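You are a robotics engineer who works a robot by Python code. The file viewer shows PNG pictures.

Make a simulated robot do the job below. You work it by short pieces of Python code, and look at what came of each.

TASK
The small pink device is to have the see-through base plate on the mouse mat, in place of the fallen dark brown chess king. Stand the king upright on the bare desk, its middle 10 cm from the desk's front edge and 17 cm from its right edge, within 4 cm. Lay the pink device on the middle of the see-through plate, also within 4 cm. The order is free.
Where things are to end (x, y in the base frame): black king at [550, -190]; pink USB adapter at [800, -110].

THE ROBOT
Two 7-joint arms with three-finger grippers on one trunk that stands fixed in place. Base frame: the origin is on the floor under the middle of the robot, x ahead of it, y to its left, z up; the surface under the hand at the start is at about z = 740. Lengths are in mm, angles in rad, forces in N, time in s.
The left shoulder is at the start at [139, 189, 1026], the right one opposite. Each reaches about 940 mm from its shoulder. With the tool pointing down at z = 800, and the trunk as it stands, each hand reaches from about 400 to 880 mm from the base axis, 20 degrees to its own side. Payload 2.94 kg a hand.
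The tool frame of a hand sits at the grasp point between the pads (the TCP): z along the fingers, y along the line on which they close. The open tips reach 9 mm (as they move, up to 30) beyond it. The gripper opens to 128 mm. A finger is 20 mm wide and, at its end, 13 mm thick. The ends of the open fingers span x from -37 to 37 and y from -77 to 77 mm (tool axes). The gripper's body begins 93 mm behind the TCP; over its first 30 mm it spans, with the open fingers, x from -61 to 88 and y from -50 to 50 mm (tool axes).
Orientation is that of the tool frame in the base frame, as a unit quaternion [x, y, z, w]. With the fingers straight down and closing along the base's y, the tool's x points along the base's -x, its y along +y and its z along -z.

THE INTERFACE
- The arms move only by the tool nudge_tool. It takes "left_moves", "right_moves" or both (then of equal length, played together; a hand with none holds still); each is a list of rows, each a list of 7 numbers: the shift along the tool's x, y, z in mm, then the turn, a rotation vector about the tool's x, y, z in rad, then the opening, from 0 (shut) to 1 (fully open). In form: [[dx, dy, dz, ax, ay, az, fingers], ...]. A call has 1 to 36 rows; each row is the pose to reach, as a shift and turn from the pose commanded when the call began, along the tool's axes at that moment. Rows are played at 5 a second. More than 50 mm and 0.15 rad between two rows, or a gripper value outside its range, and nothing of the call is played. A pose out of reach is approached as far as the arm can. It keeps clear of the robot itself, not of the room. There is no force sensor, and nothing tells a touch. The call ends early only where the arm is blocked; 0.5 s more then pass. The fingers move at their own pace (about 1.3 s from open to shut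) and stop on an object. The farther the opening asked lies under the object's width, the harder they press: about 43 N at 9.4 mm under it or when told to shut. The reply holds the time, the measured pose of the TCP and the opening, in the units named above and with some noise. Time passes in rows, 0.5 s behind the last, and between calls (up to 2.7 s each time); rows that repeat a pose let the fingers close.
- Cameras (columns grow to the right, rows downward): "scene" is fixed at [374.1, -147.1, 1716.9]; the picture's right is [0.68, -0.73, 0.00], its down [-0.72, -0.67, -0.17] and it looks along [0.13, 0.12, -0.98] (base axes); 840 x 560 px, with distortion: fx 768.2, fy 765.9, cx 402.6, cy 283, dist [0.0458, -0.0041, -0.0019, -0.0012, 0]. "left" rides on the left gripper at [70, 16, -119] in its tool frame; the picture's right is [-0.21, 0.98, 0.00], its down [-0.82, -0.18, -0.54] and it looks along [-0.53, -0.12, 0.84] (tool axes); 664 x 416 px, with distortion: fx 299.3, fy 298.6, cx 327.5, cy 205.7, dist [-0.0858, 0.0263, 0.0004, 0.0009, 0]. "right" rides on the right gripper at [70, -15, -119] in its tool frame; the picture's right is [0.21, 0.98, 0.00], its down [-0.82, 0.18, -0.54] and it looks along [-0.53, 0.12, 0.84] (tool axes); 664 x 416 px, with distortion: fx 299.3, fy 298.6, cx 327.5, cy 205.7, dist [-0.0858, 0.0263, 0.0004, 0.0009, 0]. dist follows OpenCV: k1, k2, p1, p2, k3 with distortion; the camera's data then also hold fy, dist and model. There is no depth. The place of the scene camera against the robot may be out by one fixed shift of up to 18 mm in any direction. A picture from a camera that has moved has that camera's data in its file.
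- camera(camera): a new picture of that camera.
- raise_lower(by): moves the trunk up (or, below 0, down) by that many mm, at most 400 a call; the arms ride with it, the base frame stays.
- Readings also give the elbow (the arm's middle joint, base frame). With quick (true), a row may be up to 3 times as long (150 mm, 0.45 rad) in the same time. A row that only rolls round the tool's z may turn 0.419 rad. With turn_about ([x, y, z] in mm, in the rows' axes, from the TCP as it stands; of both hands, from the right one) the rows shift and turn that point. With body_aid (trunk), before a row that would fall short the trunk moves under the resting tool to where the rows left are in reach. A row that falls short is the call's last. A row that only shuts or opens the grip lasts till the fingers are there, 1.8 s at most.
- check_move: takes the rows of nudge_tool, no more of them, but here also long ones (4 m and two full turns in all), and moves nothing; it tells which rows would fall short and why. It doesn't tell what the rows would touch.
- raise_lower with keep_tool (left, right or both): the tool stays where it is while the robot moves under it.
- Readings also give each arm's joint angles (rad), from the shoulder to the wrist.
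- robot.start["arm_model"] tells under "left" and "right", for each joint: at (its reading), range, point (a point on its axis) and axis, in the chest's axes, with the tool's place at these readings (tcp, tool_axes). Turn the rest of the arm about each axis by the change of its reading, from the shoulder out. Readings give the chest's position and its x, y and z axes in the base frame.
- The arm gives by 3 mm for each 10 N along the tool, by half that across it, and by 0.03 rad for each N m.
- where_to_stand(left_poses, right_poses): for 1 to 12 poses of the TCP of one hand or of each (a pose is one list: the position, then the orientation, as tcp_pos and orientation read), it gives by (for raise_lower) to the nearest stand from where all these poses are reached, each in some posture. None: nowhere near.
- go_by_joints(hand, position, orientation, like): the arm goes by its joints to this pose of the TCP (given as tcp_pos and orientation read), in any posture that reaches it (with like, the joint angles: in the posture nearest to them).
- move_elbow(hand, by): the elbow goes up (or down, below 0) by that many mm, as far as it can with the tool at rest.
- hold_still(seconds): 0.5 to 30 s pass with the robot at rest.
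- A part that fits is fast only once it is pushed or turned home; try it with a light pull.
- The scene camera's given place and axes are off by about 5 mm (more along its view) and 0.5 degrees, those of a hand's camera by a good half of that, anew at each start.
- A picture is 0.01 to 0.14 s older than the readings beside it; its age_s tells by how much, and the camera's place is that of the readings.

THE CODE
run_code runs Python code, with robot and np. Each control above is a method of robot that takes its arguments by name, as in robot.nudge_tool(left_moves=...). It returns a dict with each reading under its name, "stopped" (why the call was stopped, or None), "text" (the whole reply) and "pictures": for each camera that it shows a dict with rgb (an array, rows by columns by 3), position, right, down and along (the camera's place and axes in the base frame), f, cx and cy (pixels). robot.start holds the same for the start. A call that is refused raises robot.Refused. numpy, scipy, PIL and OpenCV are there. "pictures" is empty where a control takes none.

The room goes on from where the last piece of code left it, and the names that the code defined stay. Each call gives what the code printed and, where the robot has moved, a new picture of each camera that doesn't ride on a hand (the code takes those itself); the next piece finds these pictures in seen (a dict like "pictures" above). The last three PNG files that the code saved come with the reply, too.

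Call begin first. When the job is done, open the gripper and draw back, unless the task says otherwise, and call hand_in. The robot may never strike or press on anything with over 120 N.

Request:
begin()

```text
The code runs in /workdir/runs/start0.
t: 0.0
left_tcp_pos: [653.5, 150.2, 978.6]
left_orientation: [0.0, 1.0, 0.0, 0.0]
left_finger_gap: 127.8
left_joint angles: [2.14, 1.107, -0.885, 1.525, 1.644, -2.011, 0.941]
left_elbow: [448.6, 375.8, 1069.9]
right_tcp_pos: [564.2, -349.0, 989.3]
right_orientation: [0.0, 1.0, 0.0, 0.0]
right_finger_gap: 128.0
right_joint angles: [1.806, 1.625, -0.602, 1.738, -1.354, 2.011, -2.484]
right_elbow: [308.3, -509.9, 1084.4]
trunk travel left (down, up): [-225.0, 322.0]
chest position: [90.5, 0.1, 1025.4]
chest axes: [[0.7846, -0.0002, -0.62], [0.0002, 1.0, 0.0], [0.62, -0.0001, 0.7846]]
at 0 s; pictures: scene
```

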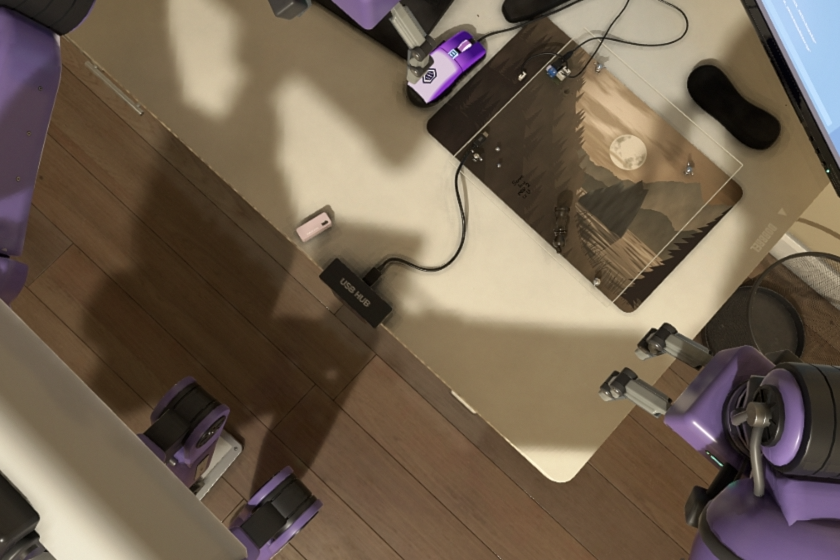

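```python
from PIL import Image
import cv2, json
print(robot.start.keys())
sc=robot.start['pictures']['scene']
print({k:v for k,v in sc.items() if k!='rgb'})
def save(p,name,box=None,s=1):
    im=Image.fromarray(p['rgb'] if isinstance(p,dict) else p)
    if box: im=im.crop(box)
    if s!=1: im=im.resize((int(im.width*s),int(im.height*s)),Image.BICUBIC)
    im.save(name)
save(sc,'a.png',(410,10,770,330),3)
L=robot.camera(camera='left')['pictures']['left']
R=robot.camera(camera='right')['pictures']['right']
save(L,'l.png',s=1.5);save(R,'r.png',s=1.5)
print({k:v for k,v in R.items() if k!='rgb'})
print(robot.start['arm_model'])
```

```text
dict_keys(['stopped', 'text', 't', 'left_tcp_pos', 'left_orientation', 'left_finger_gap', 'left_joint angles', 'left_elbow', 'right_tcp_pos', 'right_orientation', 'right_finger_gap', 'right_joint angles', 'right_elbow', 'trunk travel left (down, up)', 'chest position', 'chest axes', 'pictures', 'arm_model'])
{'position': array([ 374.1, -147.1, 1716.9]), 'right': array([ 0.681 , -0.7323,  0.    ]), 'down': array([-0.7213, -0.6708, -0.1724]), 'along': array([ 0.1263,  0.1174, -0.985 ]), 'f': 768.2, 'cx': 402.6, 'cy': 283.0, 'fy': 765.9, 'dist': array([ 0.0458, -0.0041, -0.0019, -0.0012,  0.    ]), 'model': 'radial', 'age_s': 0.052}
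{'position': array([ 493. , -365.9, 1107.2]), 'right': array([-0.2146,  0.9767, -0.0017]), 'down': array([0.8212, 0.1813, 0.5411]), 'along': array([ 0.5288,  0.1147, -0.841 ]), 'f': 299.3, 'cx': 327.5, 'cy': 205.7, 'fy': 298.6, 'dist': array([-0.0858,  0.0263,  0.0004,  0.0009,  0.    ]), 'model': 'radial', 'age_s': 0.024}
{'left': {'at': [2.14065, 1.10619, -0.88471, 1.52507, 1.64462, -2.0101, 0.94108], 'range': [[-1.15192, 2.96706], [-0.40143, 2.56563], [-2.56563, 2.56563], [0.03491, 2.51327], [-2.86234, 2.86234], [-2.00713, 2.00713], [-3.00197, 3.00197]], 'point': [[20.0, 125.6, 0.0], [38.2, 188.8, 31.7], [101.8, 252.0, 94.0], [254.3, 375.9, 259.2], [289.0, 316.4, 347.5], [324.5, 149.4, 499.3], [358.5, 149.4, 456.2]], 'axis': [[0.0, -0.9553, -0.2955], [-0.5394, -0.2488, 0.8044], [-0.5829, -0.5791, -0.57], [0.8023, -0.2993, -0.5164], [-0.155, 0.731, -0.6645], [-0.6339, -0.5895, -0.5006], [-0.6198, 0.0001, 0.7847]], 'slides': [False, False, False, False, False, False, False], 'tcp': [472.0, 149.4, 312.6], 'tool_axes': [[-0.7847, -0.0006, -0.6198], [-0.0004, 1.0, -0.0005], [0.6198, -0.0001, -0.7847]]}, 'right': {'at': [1.80642, 1.62473, -0.60284, 1.73887, -1.35438, 2.00992, -2.48343], 'range': [[-1.15192, 2.96706], [-0.40143, 2.56563], [-2.56563, 2.56563], [0.03491, 2.51327], [-2.86234, 2.86234], [-2.00713, 2.00713], [-3.00197, 3.00197]], 'point': [[20.0, -125.6, 0.0], [41.0, -190.7, 25.4], [66.8, -290.1, 62.6], [137.9, -509.2, 176.0], [179.0, -475.6, 274.6], [247.1, -349.2, 452.4], [281.2, -349.2, 409.2]], 'axis': [[0.0, -0.9553, 0.2955], [0.2335, -0.2873, -0.9289], [0.2369, -0.9097, 0.341], [-0.9092, -0.084, 0.4078], [0.2979, 0.5531, 0.778], [-0.4793, 0.7915, -0.3792], [0.6206, 0.0001, -0.7842]], 'slides': [False, False, False, False, False, False, False], 'tcp': [394.8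, -349.2, 265.7], 'tool_axes': [[-0.7842, 0.0005, -0.6206], [0.0004, 1.0, 0.0004], [0.6206, 0.0001, -0.7842]]}}
at 0 s; pictures: a.png, l.png, r.png
```

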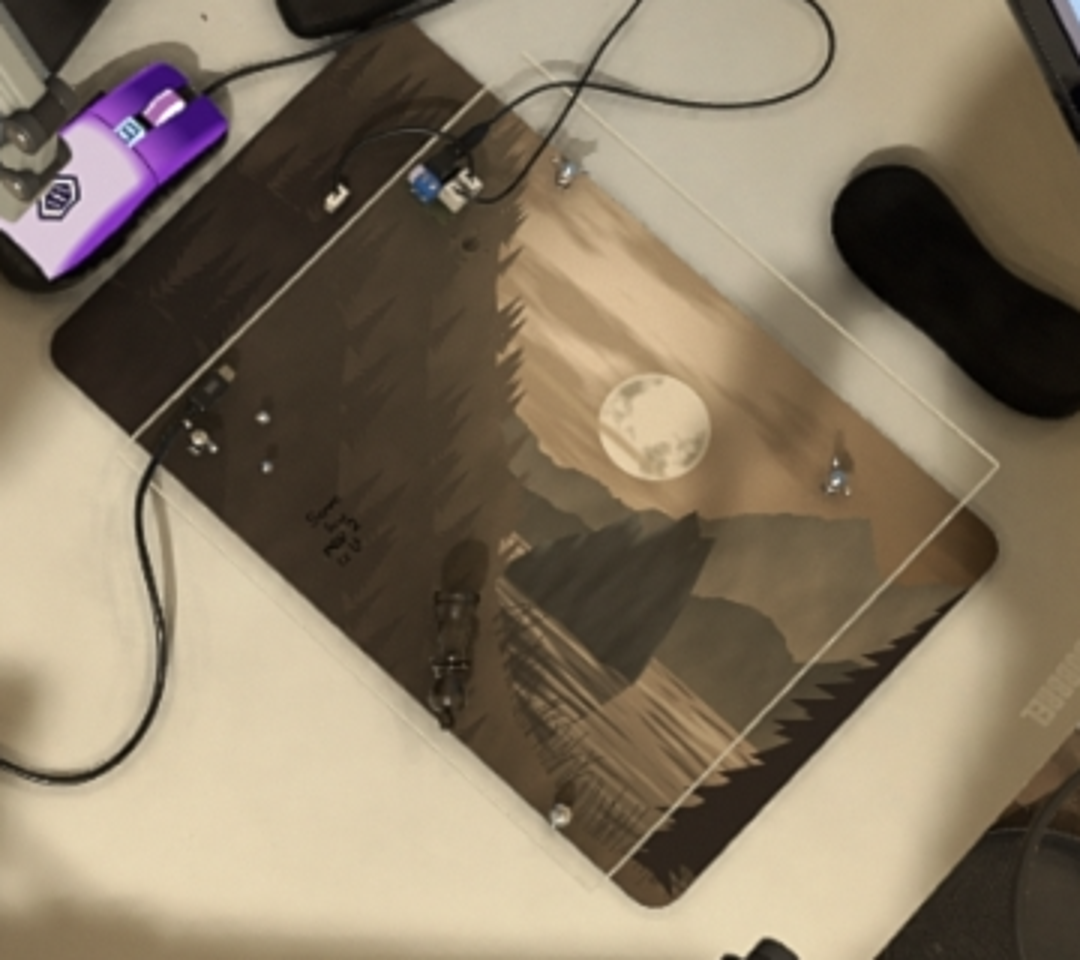

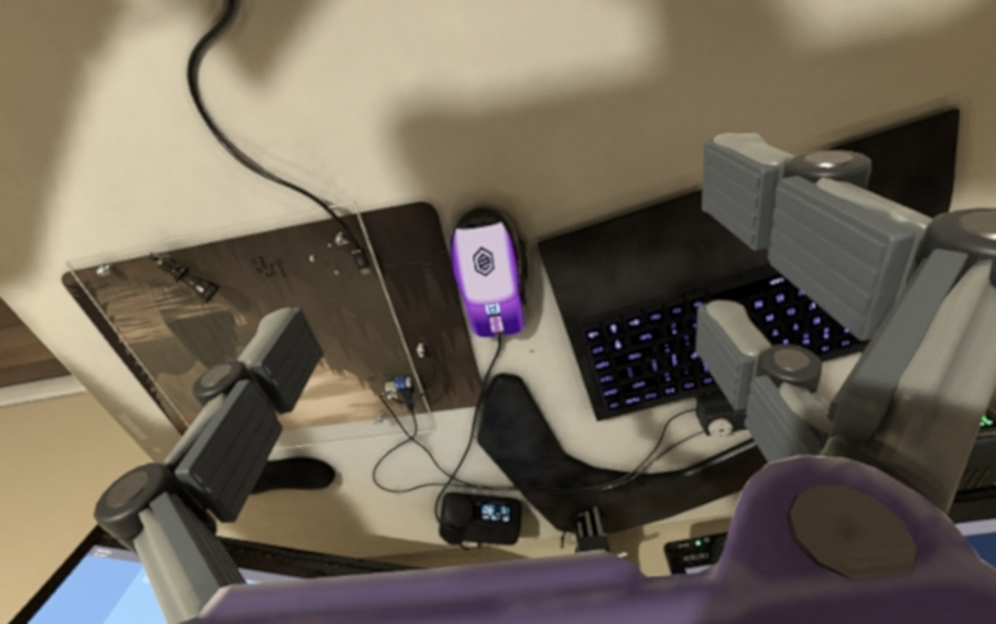

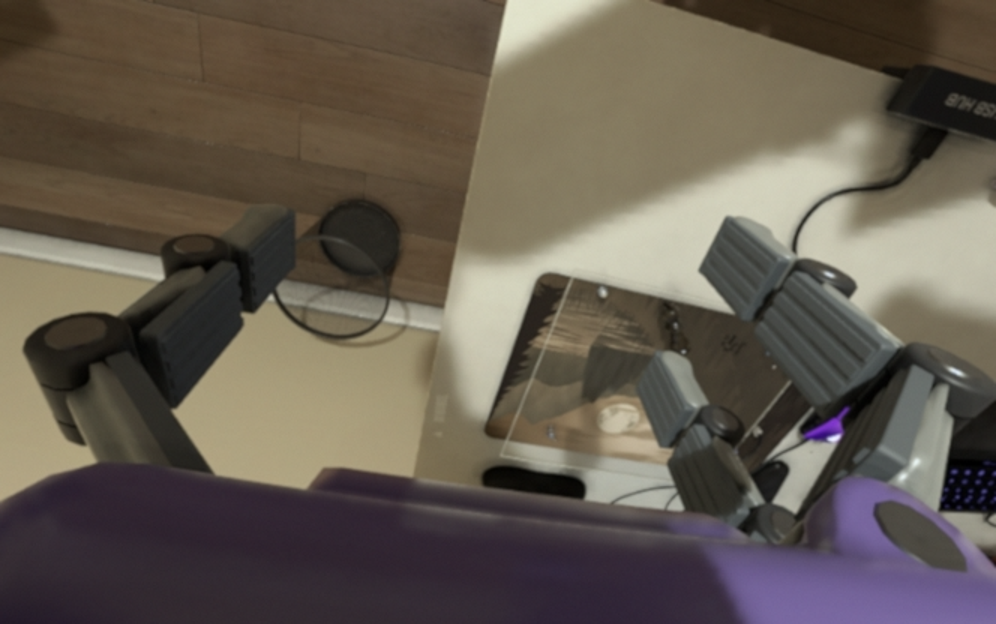

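```python
from scipy.spatial.transform import Rotation as Rot
np.set_printoptions(precision=3,suppress=True)
def KM(p): return np.array([[p['f'],0,p['cx']],[0,p['fy'],p['cy']],[0,0,1.]])
def RM(p): return np.array([p['right'],p['down'],p['along']])
def ray(p,u,v):
    x=cv2.undistortPointsIter(np.array([[[u,v]]],float),KM(p),np.array(p['dist']),None,None,(3,100,1e-9))[0,0]
    d=RM(p).T@np.array([x[0],x[1],1.]); return d/np.linalg.norm(d)
def onz(p,u,v,z):
    d=ray(p,u,v); o=np.array(p['position']); return o+d*(z-o[2])/d[2]
def proj(p,P):
    P=np.atleast_2d(np.array(P,float)); c=(P-p['position'])@RM(p).T
    return cv2.projectPoints(c,np.zeros(3),np.zeros(3),KM(p),np.array(p['dist']))[0][:,0]
def tri(obs):
    A=np.zeros((3,3));b=np.zeros(3)
    for p,u,v in obs:
        d=ray(p,u,v);M=np.eye(3)-np.outer(d,d);A+=M;b+=M@p['position']
    X=np.linalg.solve(A,b)
    return X,[ (proj(p,X)[0]-[u,v]).round(1) for p,u,v in obs]
for n,u,v in [('king tip',558.5,251),('king base',562.5,208),('pink',314,226),('pl1',454,156),('pl2',585,28),('pl3',742,165),('pl4',610,306),('deskcorner',561,486),('front1',380,335),('front0',60,35),('right',800,215)]:
    print(n,onz(sc,u,v,740),onz(sc,u,v,760))
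print('tip',tri([(sc,558.5,251),(L,152/1.5,257/1.5),(R,667/1.5,303/1.5)]))
print('base',tri([(sc,562.5,208),(L,212/1.5,293/1.5)]))
print('screw',tri([(sc,410+560/3,10+815/3),(L,104/1.5,270/1.5),(R,602/1.5,291/1.5)]))
print('screw',tri([(sc,410+836/3,10+482/3),(R,551/1.5,433/1.5)]))
print('pl3',tri([(sc,410+998/3,10+464/3),(R,501/1.5,455/1.5)]))
save(sc,'a.png',(270,180,430,340),5)
```

```text
king tip [ 668.166 -150.181  740.   ] [ 662.145 -150.118  760.   ]
king base [ 715.319 -116.079  740.   ] [ 708.333 -116.714  760.   ]
pink [476.054 105.669 740.   ] [473.967 100.494 760.   ]
pl1 [671.452  36.176 740.   ] [665.364  32.424 760.   ]
pl2 [926.51   27.743 740.   ] [915.2    24.164 760.   ]
pl3 [ 918.651 -250.262  740.   ] [ 907.502 -248.15   760.   ]
pl4 [ 658.273 -245.806  740.   ] [ 652.455 -243.785  760.   ]
deskcorner [ 445.82  -346.598  740.   ] [ 444.352 -342.513  760.   ]
front1 [430.256 -55.566 740.   ] [429.107 -57.439 760.   ]
front0 [434.019 538.051 740.   ] [432.792 524.024 760.   ]
right [ 915.844 -347.449  740.   ] [ 904.753 -343.347  760.   ]
tip (array([ 672.075, -155.415,  756.64 ]), [array([ 7.8, -2.3]), array([-0.1, -6.6]), array([2.7, 0.5])])
base (array([ 713.73 , -116.317,  767.017]), [array([ 3.7, -4.7]), array([-2.1, -5.3])])
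screw (array([ 676.246, -217.149,  749.518]), [array([ 7.3, -2. ]), array([-0.3, -5.5]), array([2.7, 0.2])])
screw (array([ 866.653, -208.219,  748.234]), [array([ 5.2, -0.5]), array([ 2.9, -2.1])])
pl3 (array([ 920.369, -255.036,  746.259]), [array([5.2, 0.2]), array([ 2.9, -1.7])])
at 0 s; pictures: a.png
```

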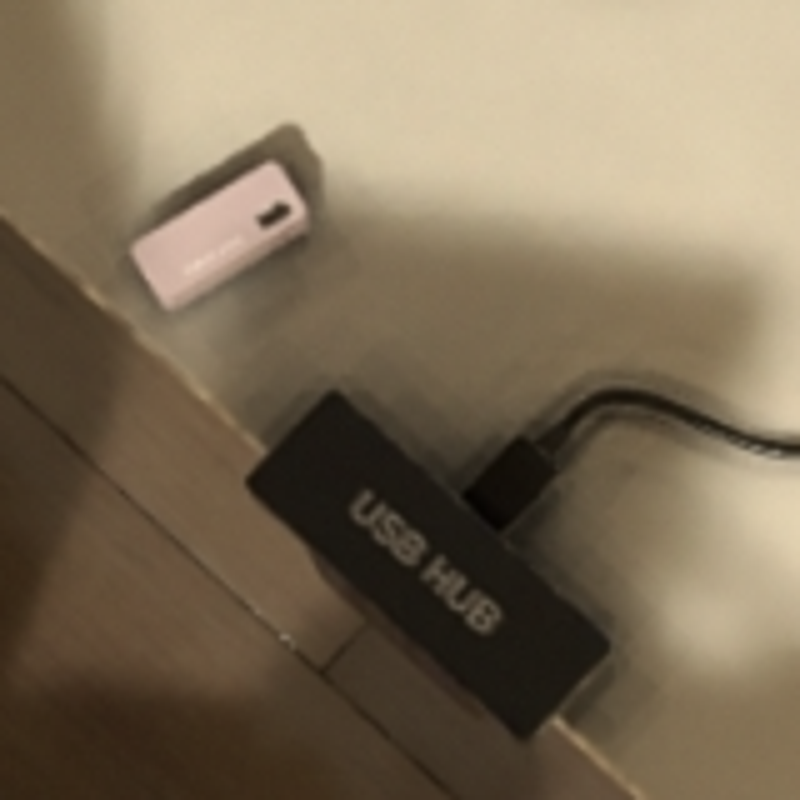

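```python
cmd={h:[np.array(robot.start[h+'_tcp_pos'],float),Rot.from_quat(robot.start[h+'_orientation']),1.0] for h in('left','right')}
last={}
def show(r,h):
    print(h,'t',r['t'],'pos',r[h+'_tcp_pos'],'q',r[h+'_orientation'],'gap',r[h+'_finger_gap'],'J',r[h+'_joint angles'],'elb',r[h+'_elbow'],'STOP',r['stopped'])
def rows_for(h,wps,step=30,astep=0.12):
    p0,R0,g0=cmd[h]; rows=[]; p,Rr,g=p0,R0,g0
    for (P,Q,G) in wps:
        P=p if P is None else np.array(P,float); Q=Rr if Q is None else Q; G=g if G is None else G
        dv=(Rr.inv()*Q).as_rotvec()
        n=max(1,int(np.ceil(max(np.linalg.norm(P-p)/step,np.linalg.norm(dv)/astep))))
        for i in range(1,n+1):
            s=i/n; pp=p+(P-p)*s; qq=Rr*Rot.from_rotvec(dv*s)
            rows.append([*map(float,R0.inv().apply(pp-p0)),*map(float,(R0.inv()*qq).as_rotvec()),float(G)])
        p,Rr,g=P,Q,G
    return rows,[p,Rr,g]
def sync(h,r):
    cmd[h][0]=np.array(r[h+'_tcp_pos'],float);cmd[h][1]=Rot.from_quat(r[h+'_orientation'])
def go(h,P=None,Q=None,G=None,step=30,astep=0.12,hold=0,wps=None,**kw):
    rows,end=rows_for(h,wps or [(P,Q,G)],step,astep)
    rows+= [rows[-1]]*hold
    assert len(rows)<=36,len(rows)
    r=robot.nudge_tool(**{h+'_moves':rows},**kw)
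    cmd[h]=end; last['r']=r
    show(r,h)
    e=np.array(r[h+'_tcp_pos'])-end[0]; ea=(Rot.from_quat(r[h+'_orientation'])*end[1].inv()).as_rotvec()
    print('   err',e,ea)
    if r['stopped'] or np.linalg.norm(e)>6: print(r['text'])
    return r
def chk(h,P=None,Q=None,wps=None):
    rows,end=rows_for(h,wps or [(P,Q,None)],50,0.15)
    if len(rows)>36: rows,end=rows_for(h,wps or [(P,Q,None)],100,0.3)
    print(robot.check_move(**{h+'_moves':rows})['text'])
def cam(h): return robot.camera(camera=h)['pictures'][h]
DOWN=Rot.from_quat([0,1,0,0])
def ori(yaw=0,pitch=0):
    # yaw about base z (deg); pitch>0: fingers lean toward the yawed +x direction
    return Rot.from_euler('z',yaw,degrees=True)*Rot.from_euler('y',-pitch,degrees=True)*DOWN
print(ori(0,30).as_matrix())
r=go('right',[660,-170,900],DOWN)
R1=cam('right');save(R1,'r1.png',s=1.5)
r=go('right',G=0.2,hold=3)
R2=cam('right');save(R2,'r2.png',s=1.5)
```

```text
[[-0.866  0.     0.5  ]
 [ 0.     1.     0.   ]
 [-0.5    0.    -0.866]]
right t 2.1 pos [660.6, -169.5, 900.8] q [0.001, 1.0, -0.001, 0.0] gap 128.0 J [2.065, 1.185, -1.028, 1.588, -1.506, 1.815, -2.246] elb [435.9, -403.3, 1054.8] STOP None
   err [0.6 0.5 0.8] [-0.002  0.    -0.002]
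right t 3.9 pos [660.8, -169.5, 900.4] q [0.001, 1.0, -0.001, 0.0] gap 25.6 J [2.063, 1.185, -1.026, 1.59, -1.506, 1.815, -2.246] elb [431.7, -402.6, 1055.5] STOP None
   err [0.8 0.5 0.4] [-0.002  0.    -0.002]
at 4 s; pictures: scene, r1.png, r2.png
```

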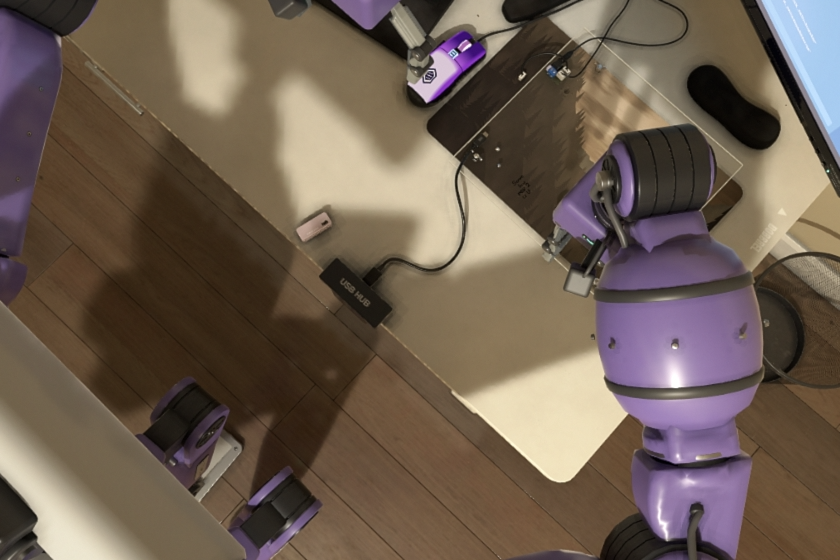

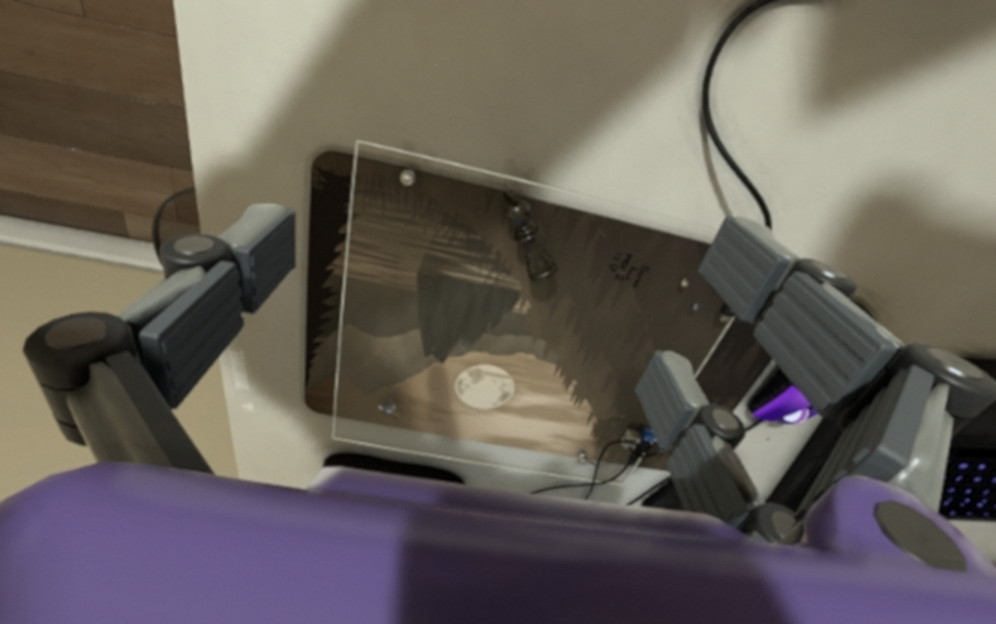

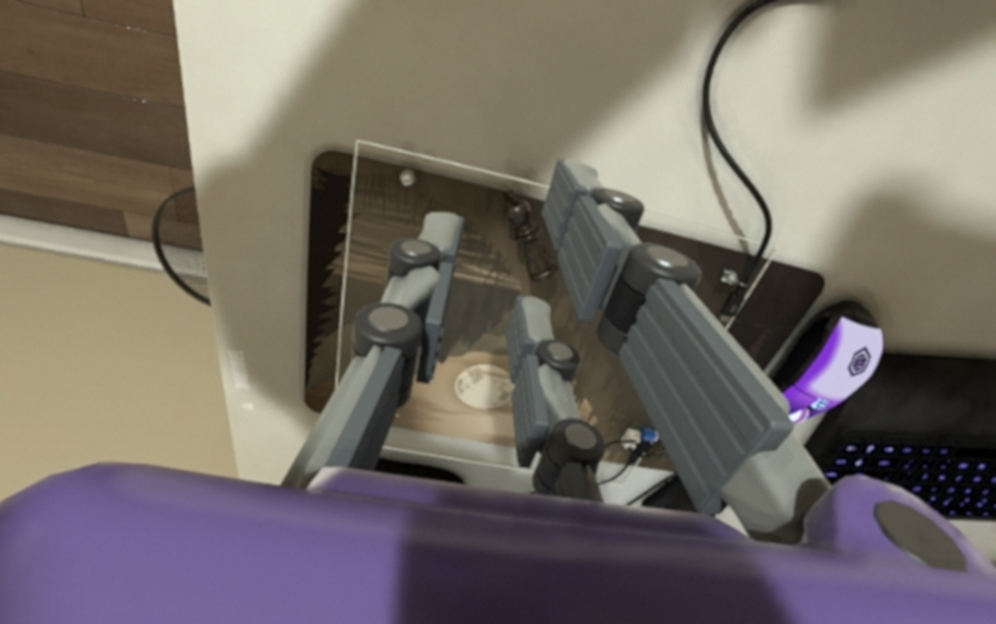

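```python
def toolcam(p,r,h):
    Rt=Rot.from_quat(r[h+'_orientation']);t=np.array(r[h+'_tcp_pos'])
    q=dict(p);q['position']=Rt.inv().apply(p['position']-t)
    for k in('right','down','along'):q[k]=Rt.inv().apply(p[k])
    return q
T2=toolcam(R2,last['r'],'right')
def ony(p,u,v,y):
    d=ray(p,u,v); o=np.array(p['position']); return o+d*(y-o[1])/d[1]
save(R2,'a.png',(240,80,500,340),4)
r=go('right',G=0.0,hold=2)
R3=cam('right');save(R3,'b.png',(240,80,500,340),4)
save(R1,'c.png',(300,110,400,200),9)
print(T2['position'])
```

```text
right t 9.4 pos [660.8, -169.5, 900.5] q [0.001, 1.0, -0.001, 0.0] gap 0.1 J [2.063, 1.185, -1.026, 1.59, -1.506, 1.815, -2.246] elb [431.7, -402.6, 1055.5] STOP None
   err [0.8 0.5 0.5] [-0.002  0.    -0.002]
[  70.366  -17.379 -119.266]
at 10 s; pictures: scene, a.png, b.png, c.png
```

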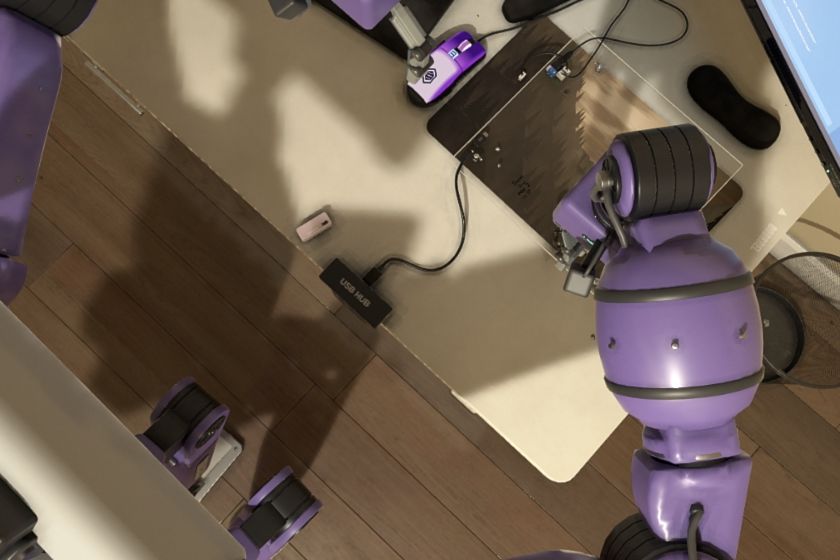

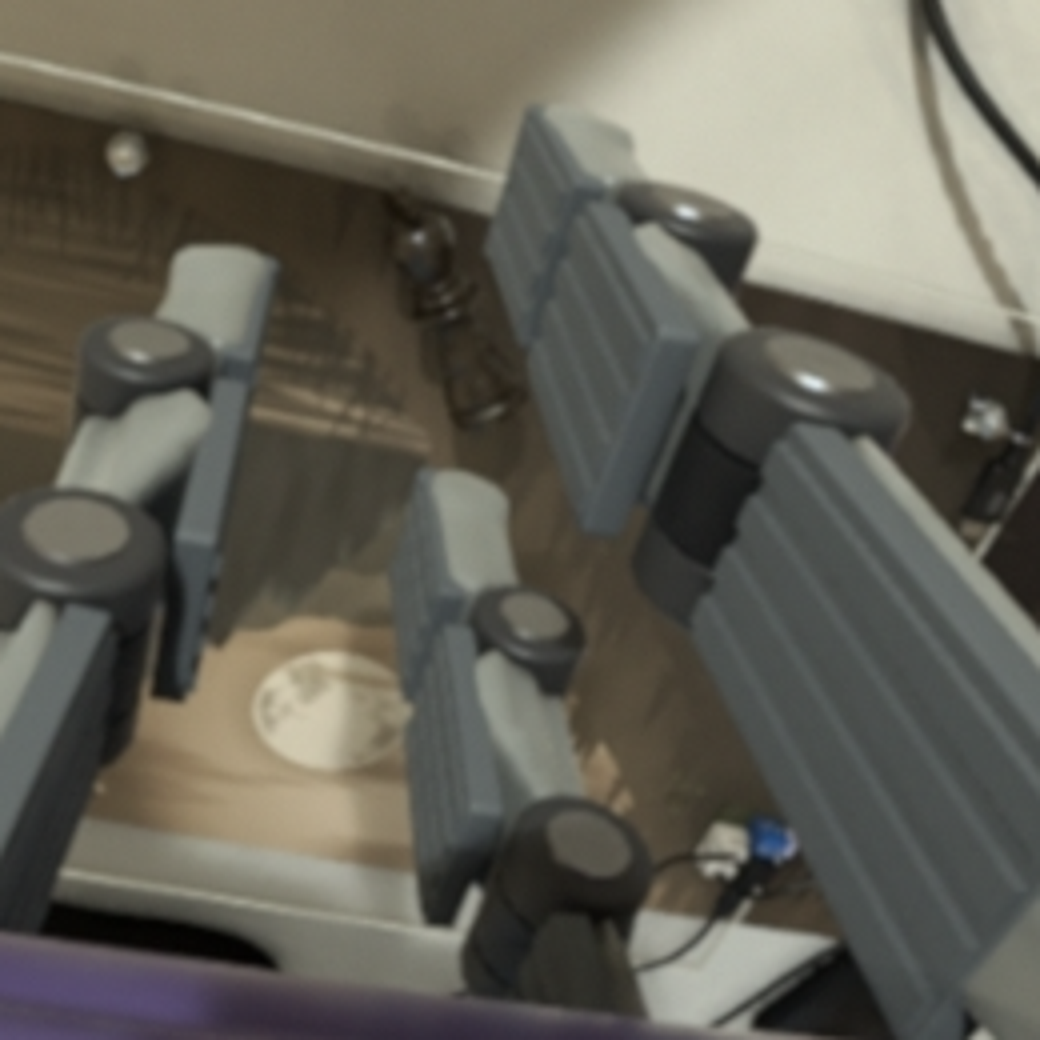

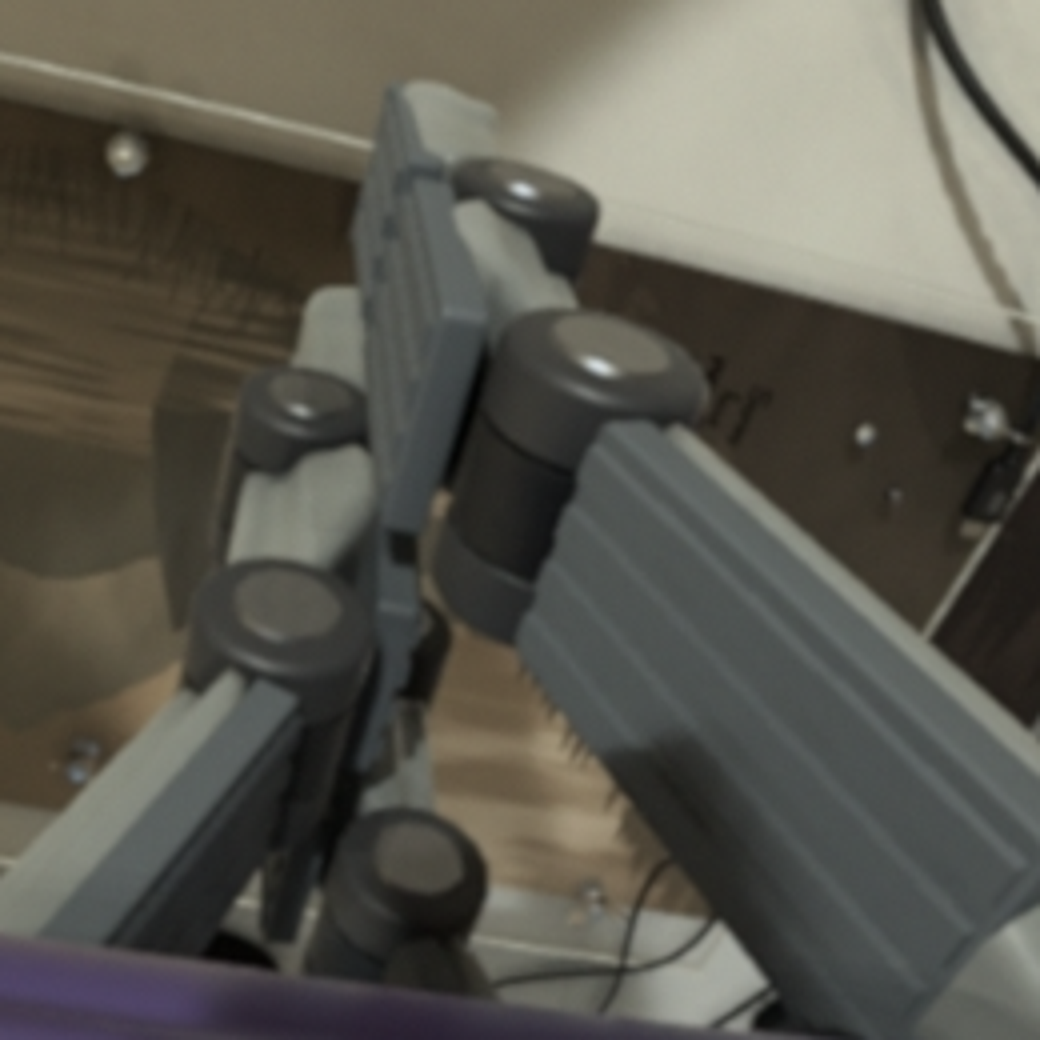

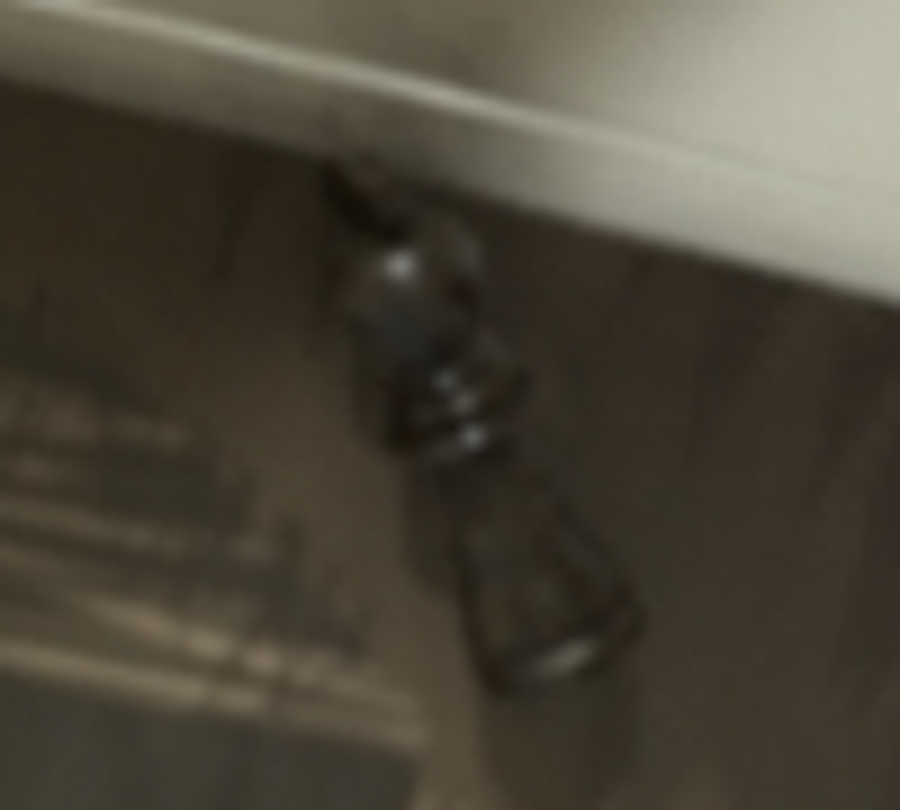

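```python
def cp(box,s,u,v): return (box[0]+(u+.5)/s-.5,box[1]+(v+.5)/s-.5)
b=(240,80)
for n,(u,v) in dict(nearA=(533,107),nearB=(487,245),thumb=(278,262),farA=(422,470),farB=(392,565),n2A=(662,335),n2B=(583,530),t2A=(216,543)).items():
    print(n,[onz(T2,*cp(b,4,u,v),z).round(1) for z in ((10,15,20,25) if '2' not in n else (-20,-25,-30))])
print('shut')
for n,(u,v) in dict(nearA=(392,88),nearB=(353,235)).items():
    print(n,[onz(T2,*cp(b,4,u,v),z).round(1) for z in (10,15,20,25)])
print('open')
for n,(u,v) in dict(nearA=(727,217),nearB=(699,268),thumbA=(296,210),thumbB=(295,265),farA=(656,352),farB=(636,388)).items():
    print(n,[onz(T2,*cp((0,0),1.5,u,v),z).round(1) for z in (5,9,13)])
b=(300,110)
for n,(u,v) in dict(tip=(335,170),bL=(490,690),bR=(645,615),cL=(390,440),cR=(530,385),hL=(340,290),hR=(480,250)).items():
    print(n,onz(R1,*cp(b,9,u,v),760))
print('screw',tri([(R1,407/1.5,177/1.5),(R,602/1.5,291/1.5),(L,104/1.5,270/1.5)]))
print('corner',tri([(R1,358/1.5,141/1.5),(L,66/1.5,261/1.5)]))
print('pl3',tri([(R1,333/1.5,438/1.5),(R,501/1.5,455/1.5)]))
print('moon',tri([(R1,484/1.5,387/1.5),(R,620/1.5,417/1.5)]))
```

```text
nearA [array([42.8,  8.7, 10. ]), array([41.7,  9.7, 15. ]), array([40.6, 10.7, 20. ]), array([39.6, 11.7, 25. ])]
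nearB [array([26.7,  8.1, 10. ]), array([25. ,  9.1, 15. ]), array([23.3, 10.1, 20. ]), array([21.6, 11. , 25. ])]
thumb [array([ 19.6, -14.6,  10. ]), array([ 17.6, -14.5,  15. ]), array([ 15.7, -14.4,  20. ]), array([ 13.7, -14.3,  25. ])]
farA [array([-3.8,  8.2, 10. ]), array([-6.7,  9.2, 15. ]), array([-9.5, 10.2, 20. ]), array([-12.4,  11.2,  25. ])]
farB [array([-19. ,   7.9,  10. ]), array([-22.4,   8.9,  15. ]), array([-25.9,   9.9,  20. ]), array([-29.3,  10.9,  25. ])]
n2A [array([ 32. ,  20.1, -20. ]), array([ 34. ,  18.2, -25. ]), array([ 35.9,  16.3, -30. ])]
n2B [array([ 10. ,  19.8, -20. ]), array([ 13.1,  17.9, -25. ]), array([ 16.1,  16. , -30. ])]
t2A [array([  0.6, -15.9, -20. ]), array([  4.1, -16. , -25. ]), array([  7.6, -16. , -30. ])]
shut
nearA [array([41.4, -6.5, 10. ]), array([40.3, -6.1, 15. ]), array([39.2, -5.6, 20. ]), array([38.1, -5.2, 25. ])]
nearB [array([24.6, -7. , 10. ]), array([22.8, -6.6, 15. ]), array([21. , -6.2, 20. ]), array([19.2, -5.8, 25. ])]
open
nearA [array([39.2, 61.3,  5. ]), array([38.2, 63.9,  9. ]), array([37.2, 66.4, 13. ])]
nearB [array([21.5, 60.7,  5. ]), array([19.9, 63.2,  9. ]), array([18.3, 65.7, 13. ])]
thumbA [array([ 13.9, -63.5,   5. ]), array([ 12., -65.,   9.]), array([ 10.2, -66.5,  13. ])]
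thumbB [array([ -4.8, -64. ,   5. ]), array([ -7.2, -65.5,   9. ]), array([ -9.6, -67. ,  13. ])]
farA [array([-13. ,  60.9,   5. ]), array([-15.6,  63.4,   9. ]), array([-18.3,  66. ,  13. ])]
farB [array([-30.6,  60.6,   5. ]), array([-33.9,  63.1,   9. ]), array([-37.1,  65.6,  13. ])]
tip [ 671.493 -160.562  760.   ]
bL [ 725.17  -130.432  760.   ]
bR [ 712.563 -116.392  760.   ]
cL [ 698.525 -148.332  760.   ]
cR [ 689.431 -135.683  760.   ]
hL [ 683.582 -157.21   760.   ]
hR [ 676.436 -144.444  760.   ]
screw (array([ 679.577, -220.555,  749.224]), [array([-0.7,  1.8]), array([-0.5,  1.6]), array([-0.6, -3. ])])
corner (array([ 664.599, -251.275,  749.876]), [array([-0.5,  2.9]), array([-0.8, -1.8])])
pl3 (array([ 925.286, -259.545,  748.241]), [array([ 0.1, -0.8]), array([-0.1,  0.6])])
moon (array([ 837.729, -138.566,  743.684]), [array([ 0.3, -1.4]), array([-0.2,  1. ])])
at 10 s; pictures: none, as the robot has not moved
```

```python
views=[]
def snap(h='right'):
    p=cam(h); p['r']=last['r']; views.append(p); return p
def crop_at(p,P,name,half=50,s=9,gain=1.0):
    u,v=proj(p,P)[0]; b=(int(u-half),int(v-half),int(u+half),int(v+half))
    im=(255*np.clip((p['rgb']/255.)*gain,0,1)**0.75).astype(np.uint8)
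    save(im,name,b,s); print(name,b); return b
K0=np.array([695,-142,758.])
def flat(yaw,pitch=0,roll=0):
    # tool z horizontal toward yaw (pitch>0 down), tool x up
    M=np.array([[0,0,1],[0,-1,0],[1,0,0.]])
    return Rot.from_euler('z',yaw,degrees=True)*Rot.from_euler('y',pitch,degrees=True)*Rot.from_matrix(M)*Rot.from_euler('z',roll,degrees=True)
for yaw in (-15,0,15,30):
    Q=flat(yaw); P=np.array([545,-190,778])-Q.apply([0,0,22])
    print(yaw,robot.where_to_stand(right_poses=[[*map(float,P),*map(float,Q.as_quat())]])['text'])
chk('right',[695,-142,790],ori(38))
r=go('right',[695,-142,810],ori(38),0.7,step=20,hold=2)
V1=snap();save(V1,'r1.png',s=1.5);b1=crop_at(V1,K0,'a.png',70,7,1.6)
L1=cam('left');save(L1,'l.png',(0,100,300,400),3)
```

```text
-15 by: 0.0
0 by: 0.0
15 by: 0.0
30 by: 0.0
every row is in reach
right t 15.5 pos [694.2, -143.8, 809.7] q [-0.325, 0.946, 0.0, -0.001] gap 89.9 J [1.965, 1.063, -1.084, 1.482, -1.625, 1.682, -2.946] elb [451.4, -373.6, 1010.2] STOP None
   err [-0.8 -1.8 -0.3] [-0.001  0.002 -0.001]
a.png (257, 85, 397, 225)
at 15 s; pictures: scene, r1.png, a.png, l.png
```

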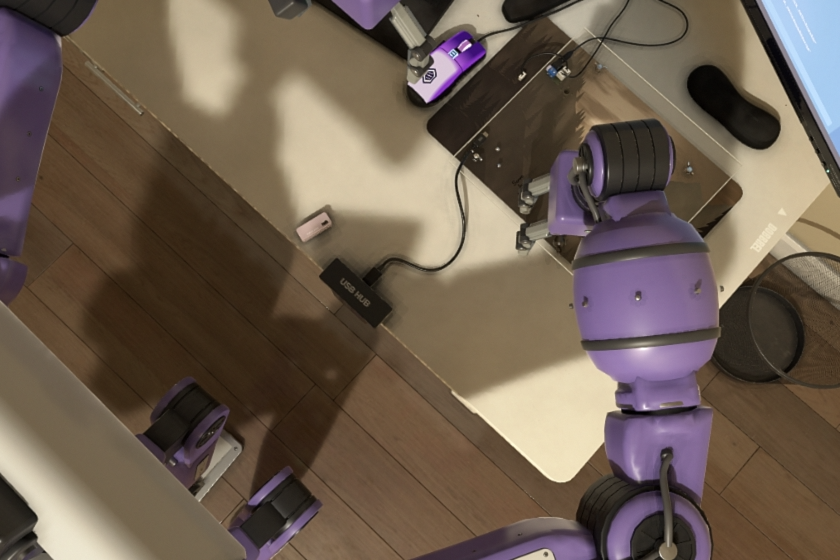

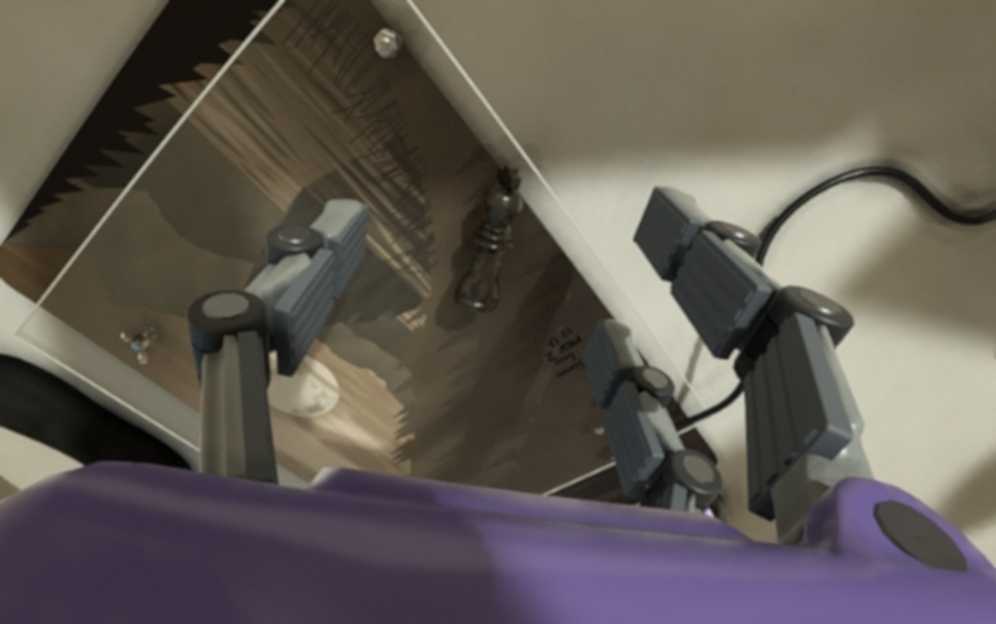

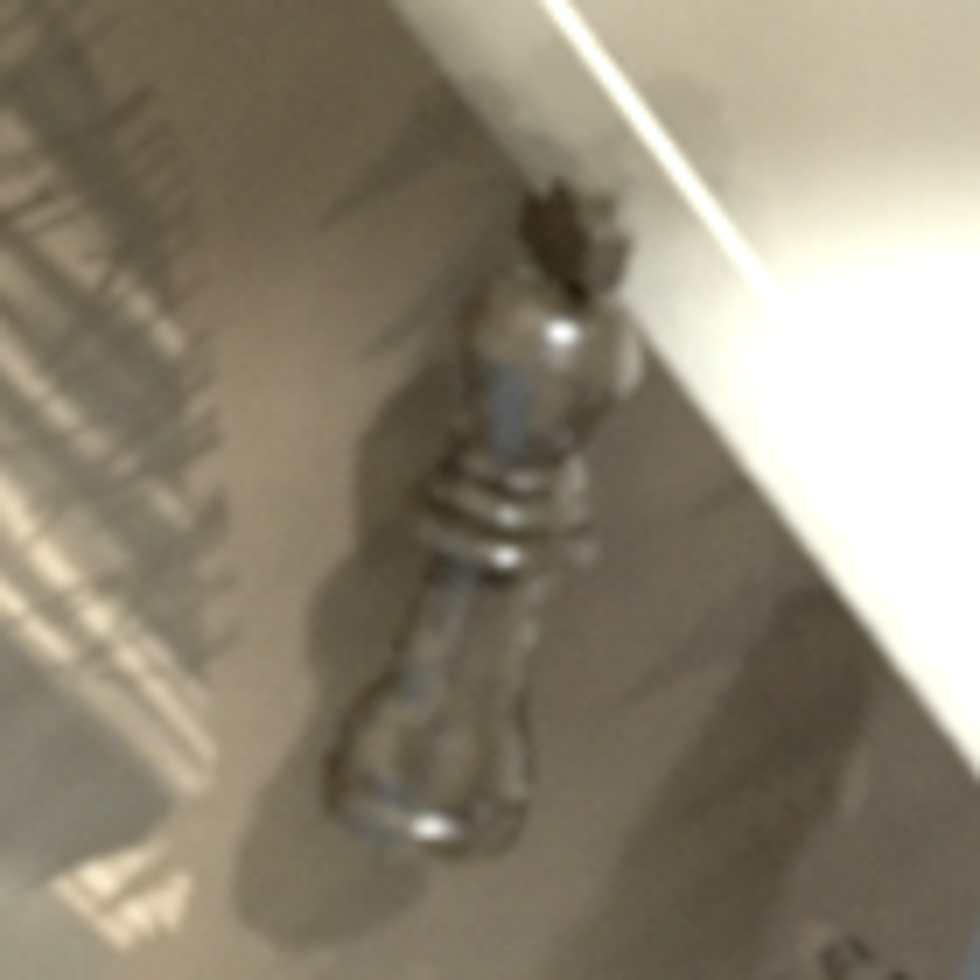

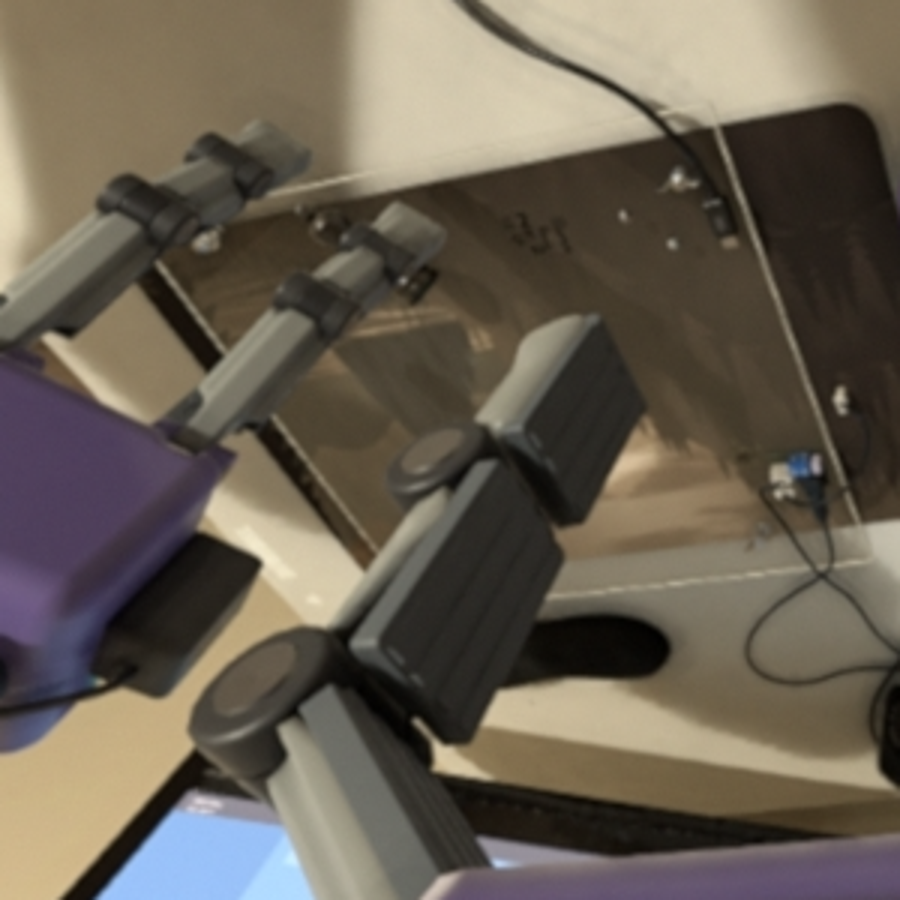

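```python
def ortho(p,C,yaw,z,half=(50,50),res=0.125,gain=1.6,grid=10):
    # top view: right = yaw direction, up = left of it
    c,s=np.cos(np.radians(yaw)),np.sin(np.radians(yaw))
    a=np.arange(-half[0],half[0],res);b=np.arange(half[1],-half[1],-res)
    A,B=np.meshgrid(a,b)
    P=np.stack([C[0]+A*c-B*s,C[1]+A*s+B*c,np.full_like(A,z)],-1).reshape(-1,3)
    cc=(P-p['position'])@RM(p).T; x=cc[:,0]/cc[:,2];y=cc[:,1]/cc[:,2];r2=x*x+y*y;k1,k2,p1,p2,k3=p['dist']
    f=1+k1*r2+k2*r2*r2
    u=(x*f+2*p1*x*y+p2*(r2+2*x*x))*p['f']+p['cx'];v=(y*f+p1*(r2+2*y*y)+2*p2*x*y)*p['fy']+p['cy']
    im=cv2.remap(p['rgb'],u.reshape(A.shape).astype('f4'),v.reshape(A.shape).astype('f4'),cv2.INTER_CUBIC)
    im=(255*np.clip(im/255.*gain,0,1)**0.75).astype(np.uint8)
    if grid:
        for g in np.arange(-(half[0]//grid)*grid,half[0],grid):
            for k in np.arange(-(half[1]//grid)*grid,half[1],grid):
                cv2.drawMarker(im,(int((g+half[0])/res),int((half[1]-k)/res)),(255,0,0) if g==0 or k==0 else (0,255,255),cv2.MARKER_CROSS,7,1)
    return im
r=go('right',[740,-110,800],ori(20),1.0,step=20,hold=3)
V2=snap();save(V2,'r1.png',s=1.5)
r=go('right',[700,-200,800],ori(-30),1.0,step=20,hold=3)
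V3=snap();save(V3,'r2.png',s=1.5)
save(np.vstack([ortho(v,K0,38,758,(50,20),0.1) for v in (V1,V2,V3)]),'a.png')
```

```text
right t 16.8 pos [738.2, -108.1, 800.4] q [-0.172, 0.985, 0.0, -0.002] gap 128.2 J [2.014, 0.906, -1.108, 1.243, -1.672, 1.676, -2.71] elb [475.3, -323.0, 1007.8] STOP None
   err [-1.8  1.9  0.4] [-0.001  0.004 -0.003]
right t 19.1 pos [700.0, -199.0, 800.8] q [0.259, 0.966, -0.001, 0.001] gap 128.2 J [1.916, 1.154, -1.066, 1.47, -1.625, 1.66, -1.866] elb [431.6, -406.8, 1011.2] STOP None
   err [0.  1.  0.8] [-0.002 -0.001 -0.   ]
at 19 s; pictures: scene, r1.png, r2.png, a.png
```

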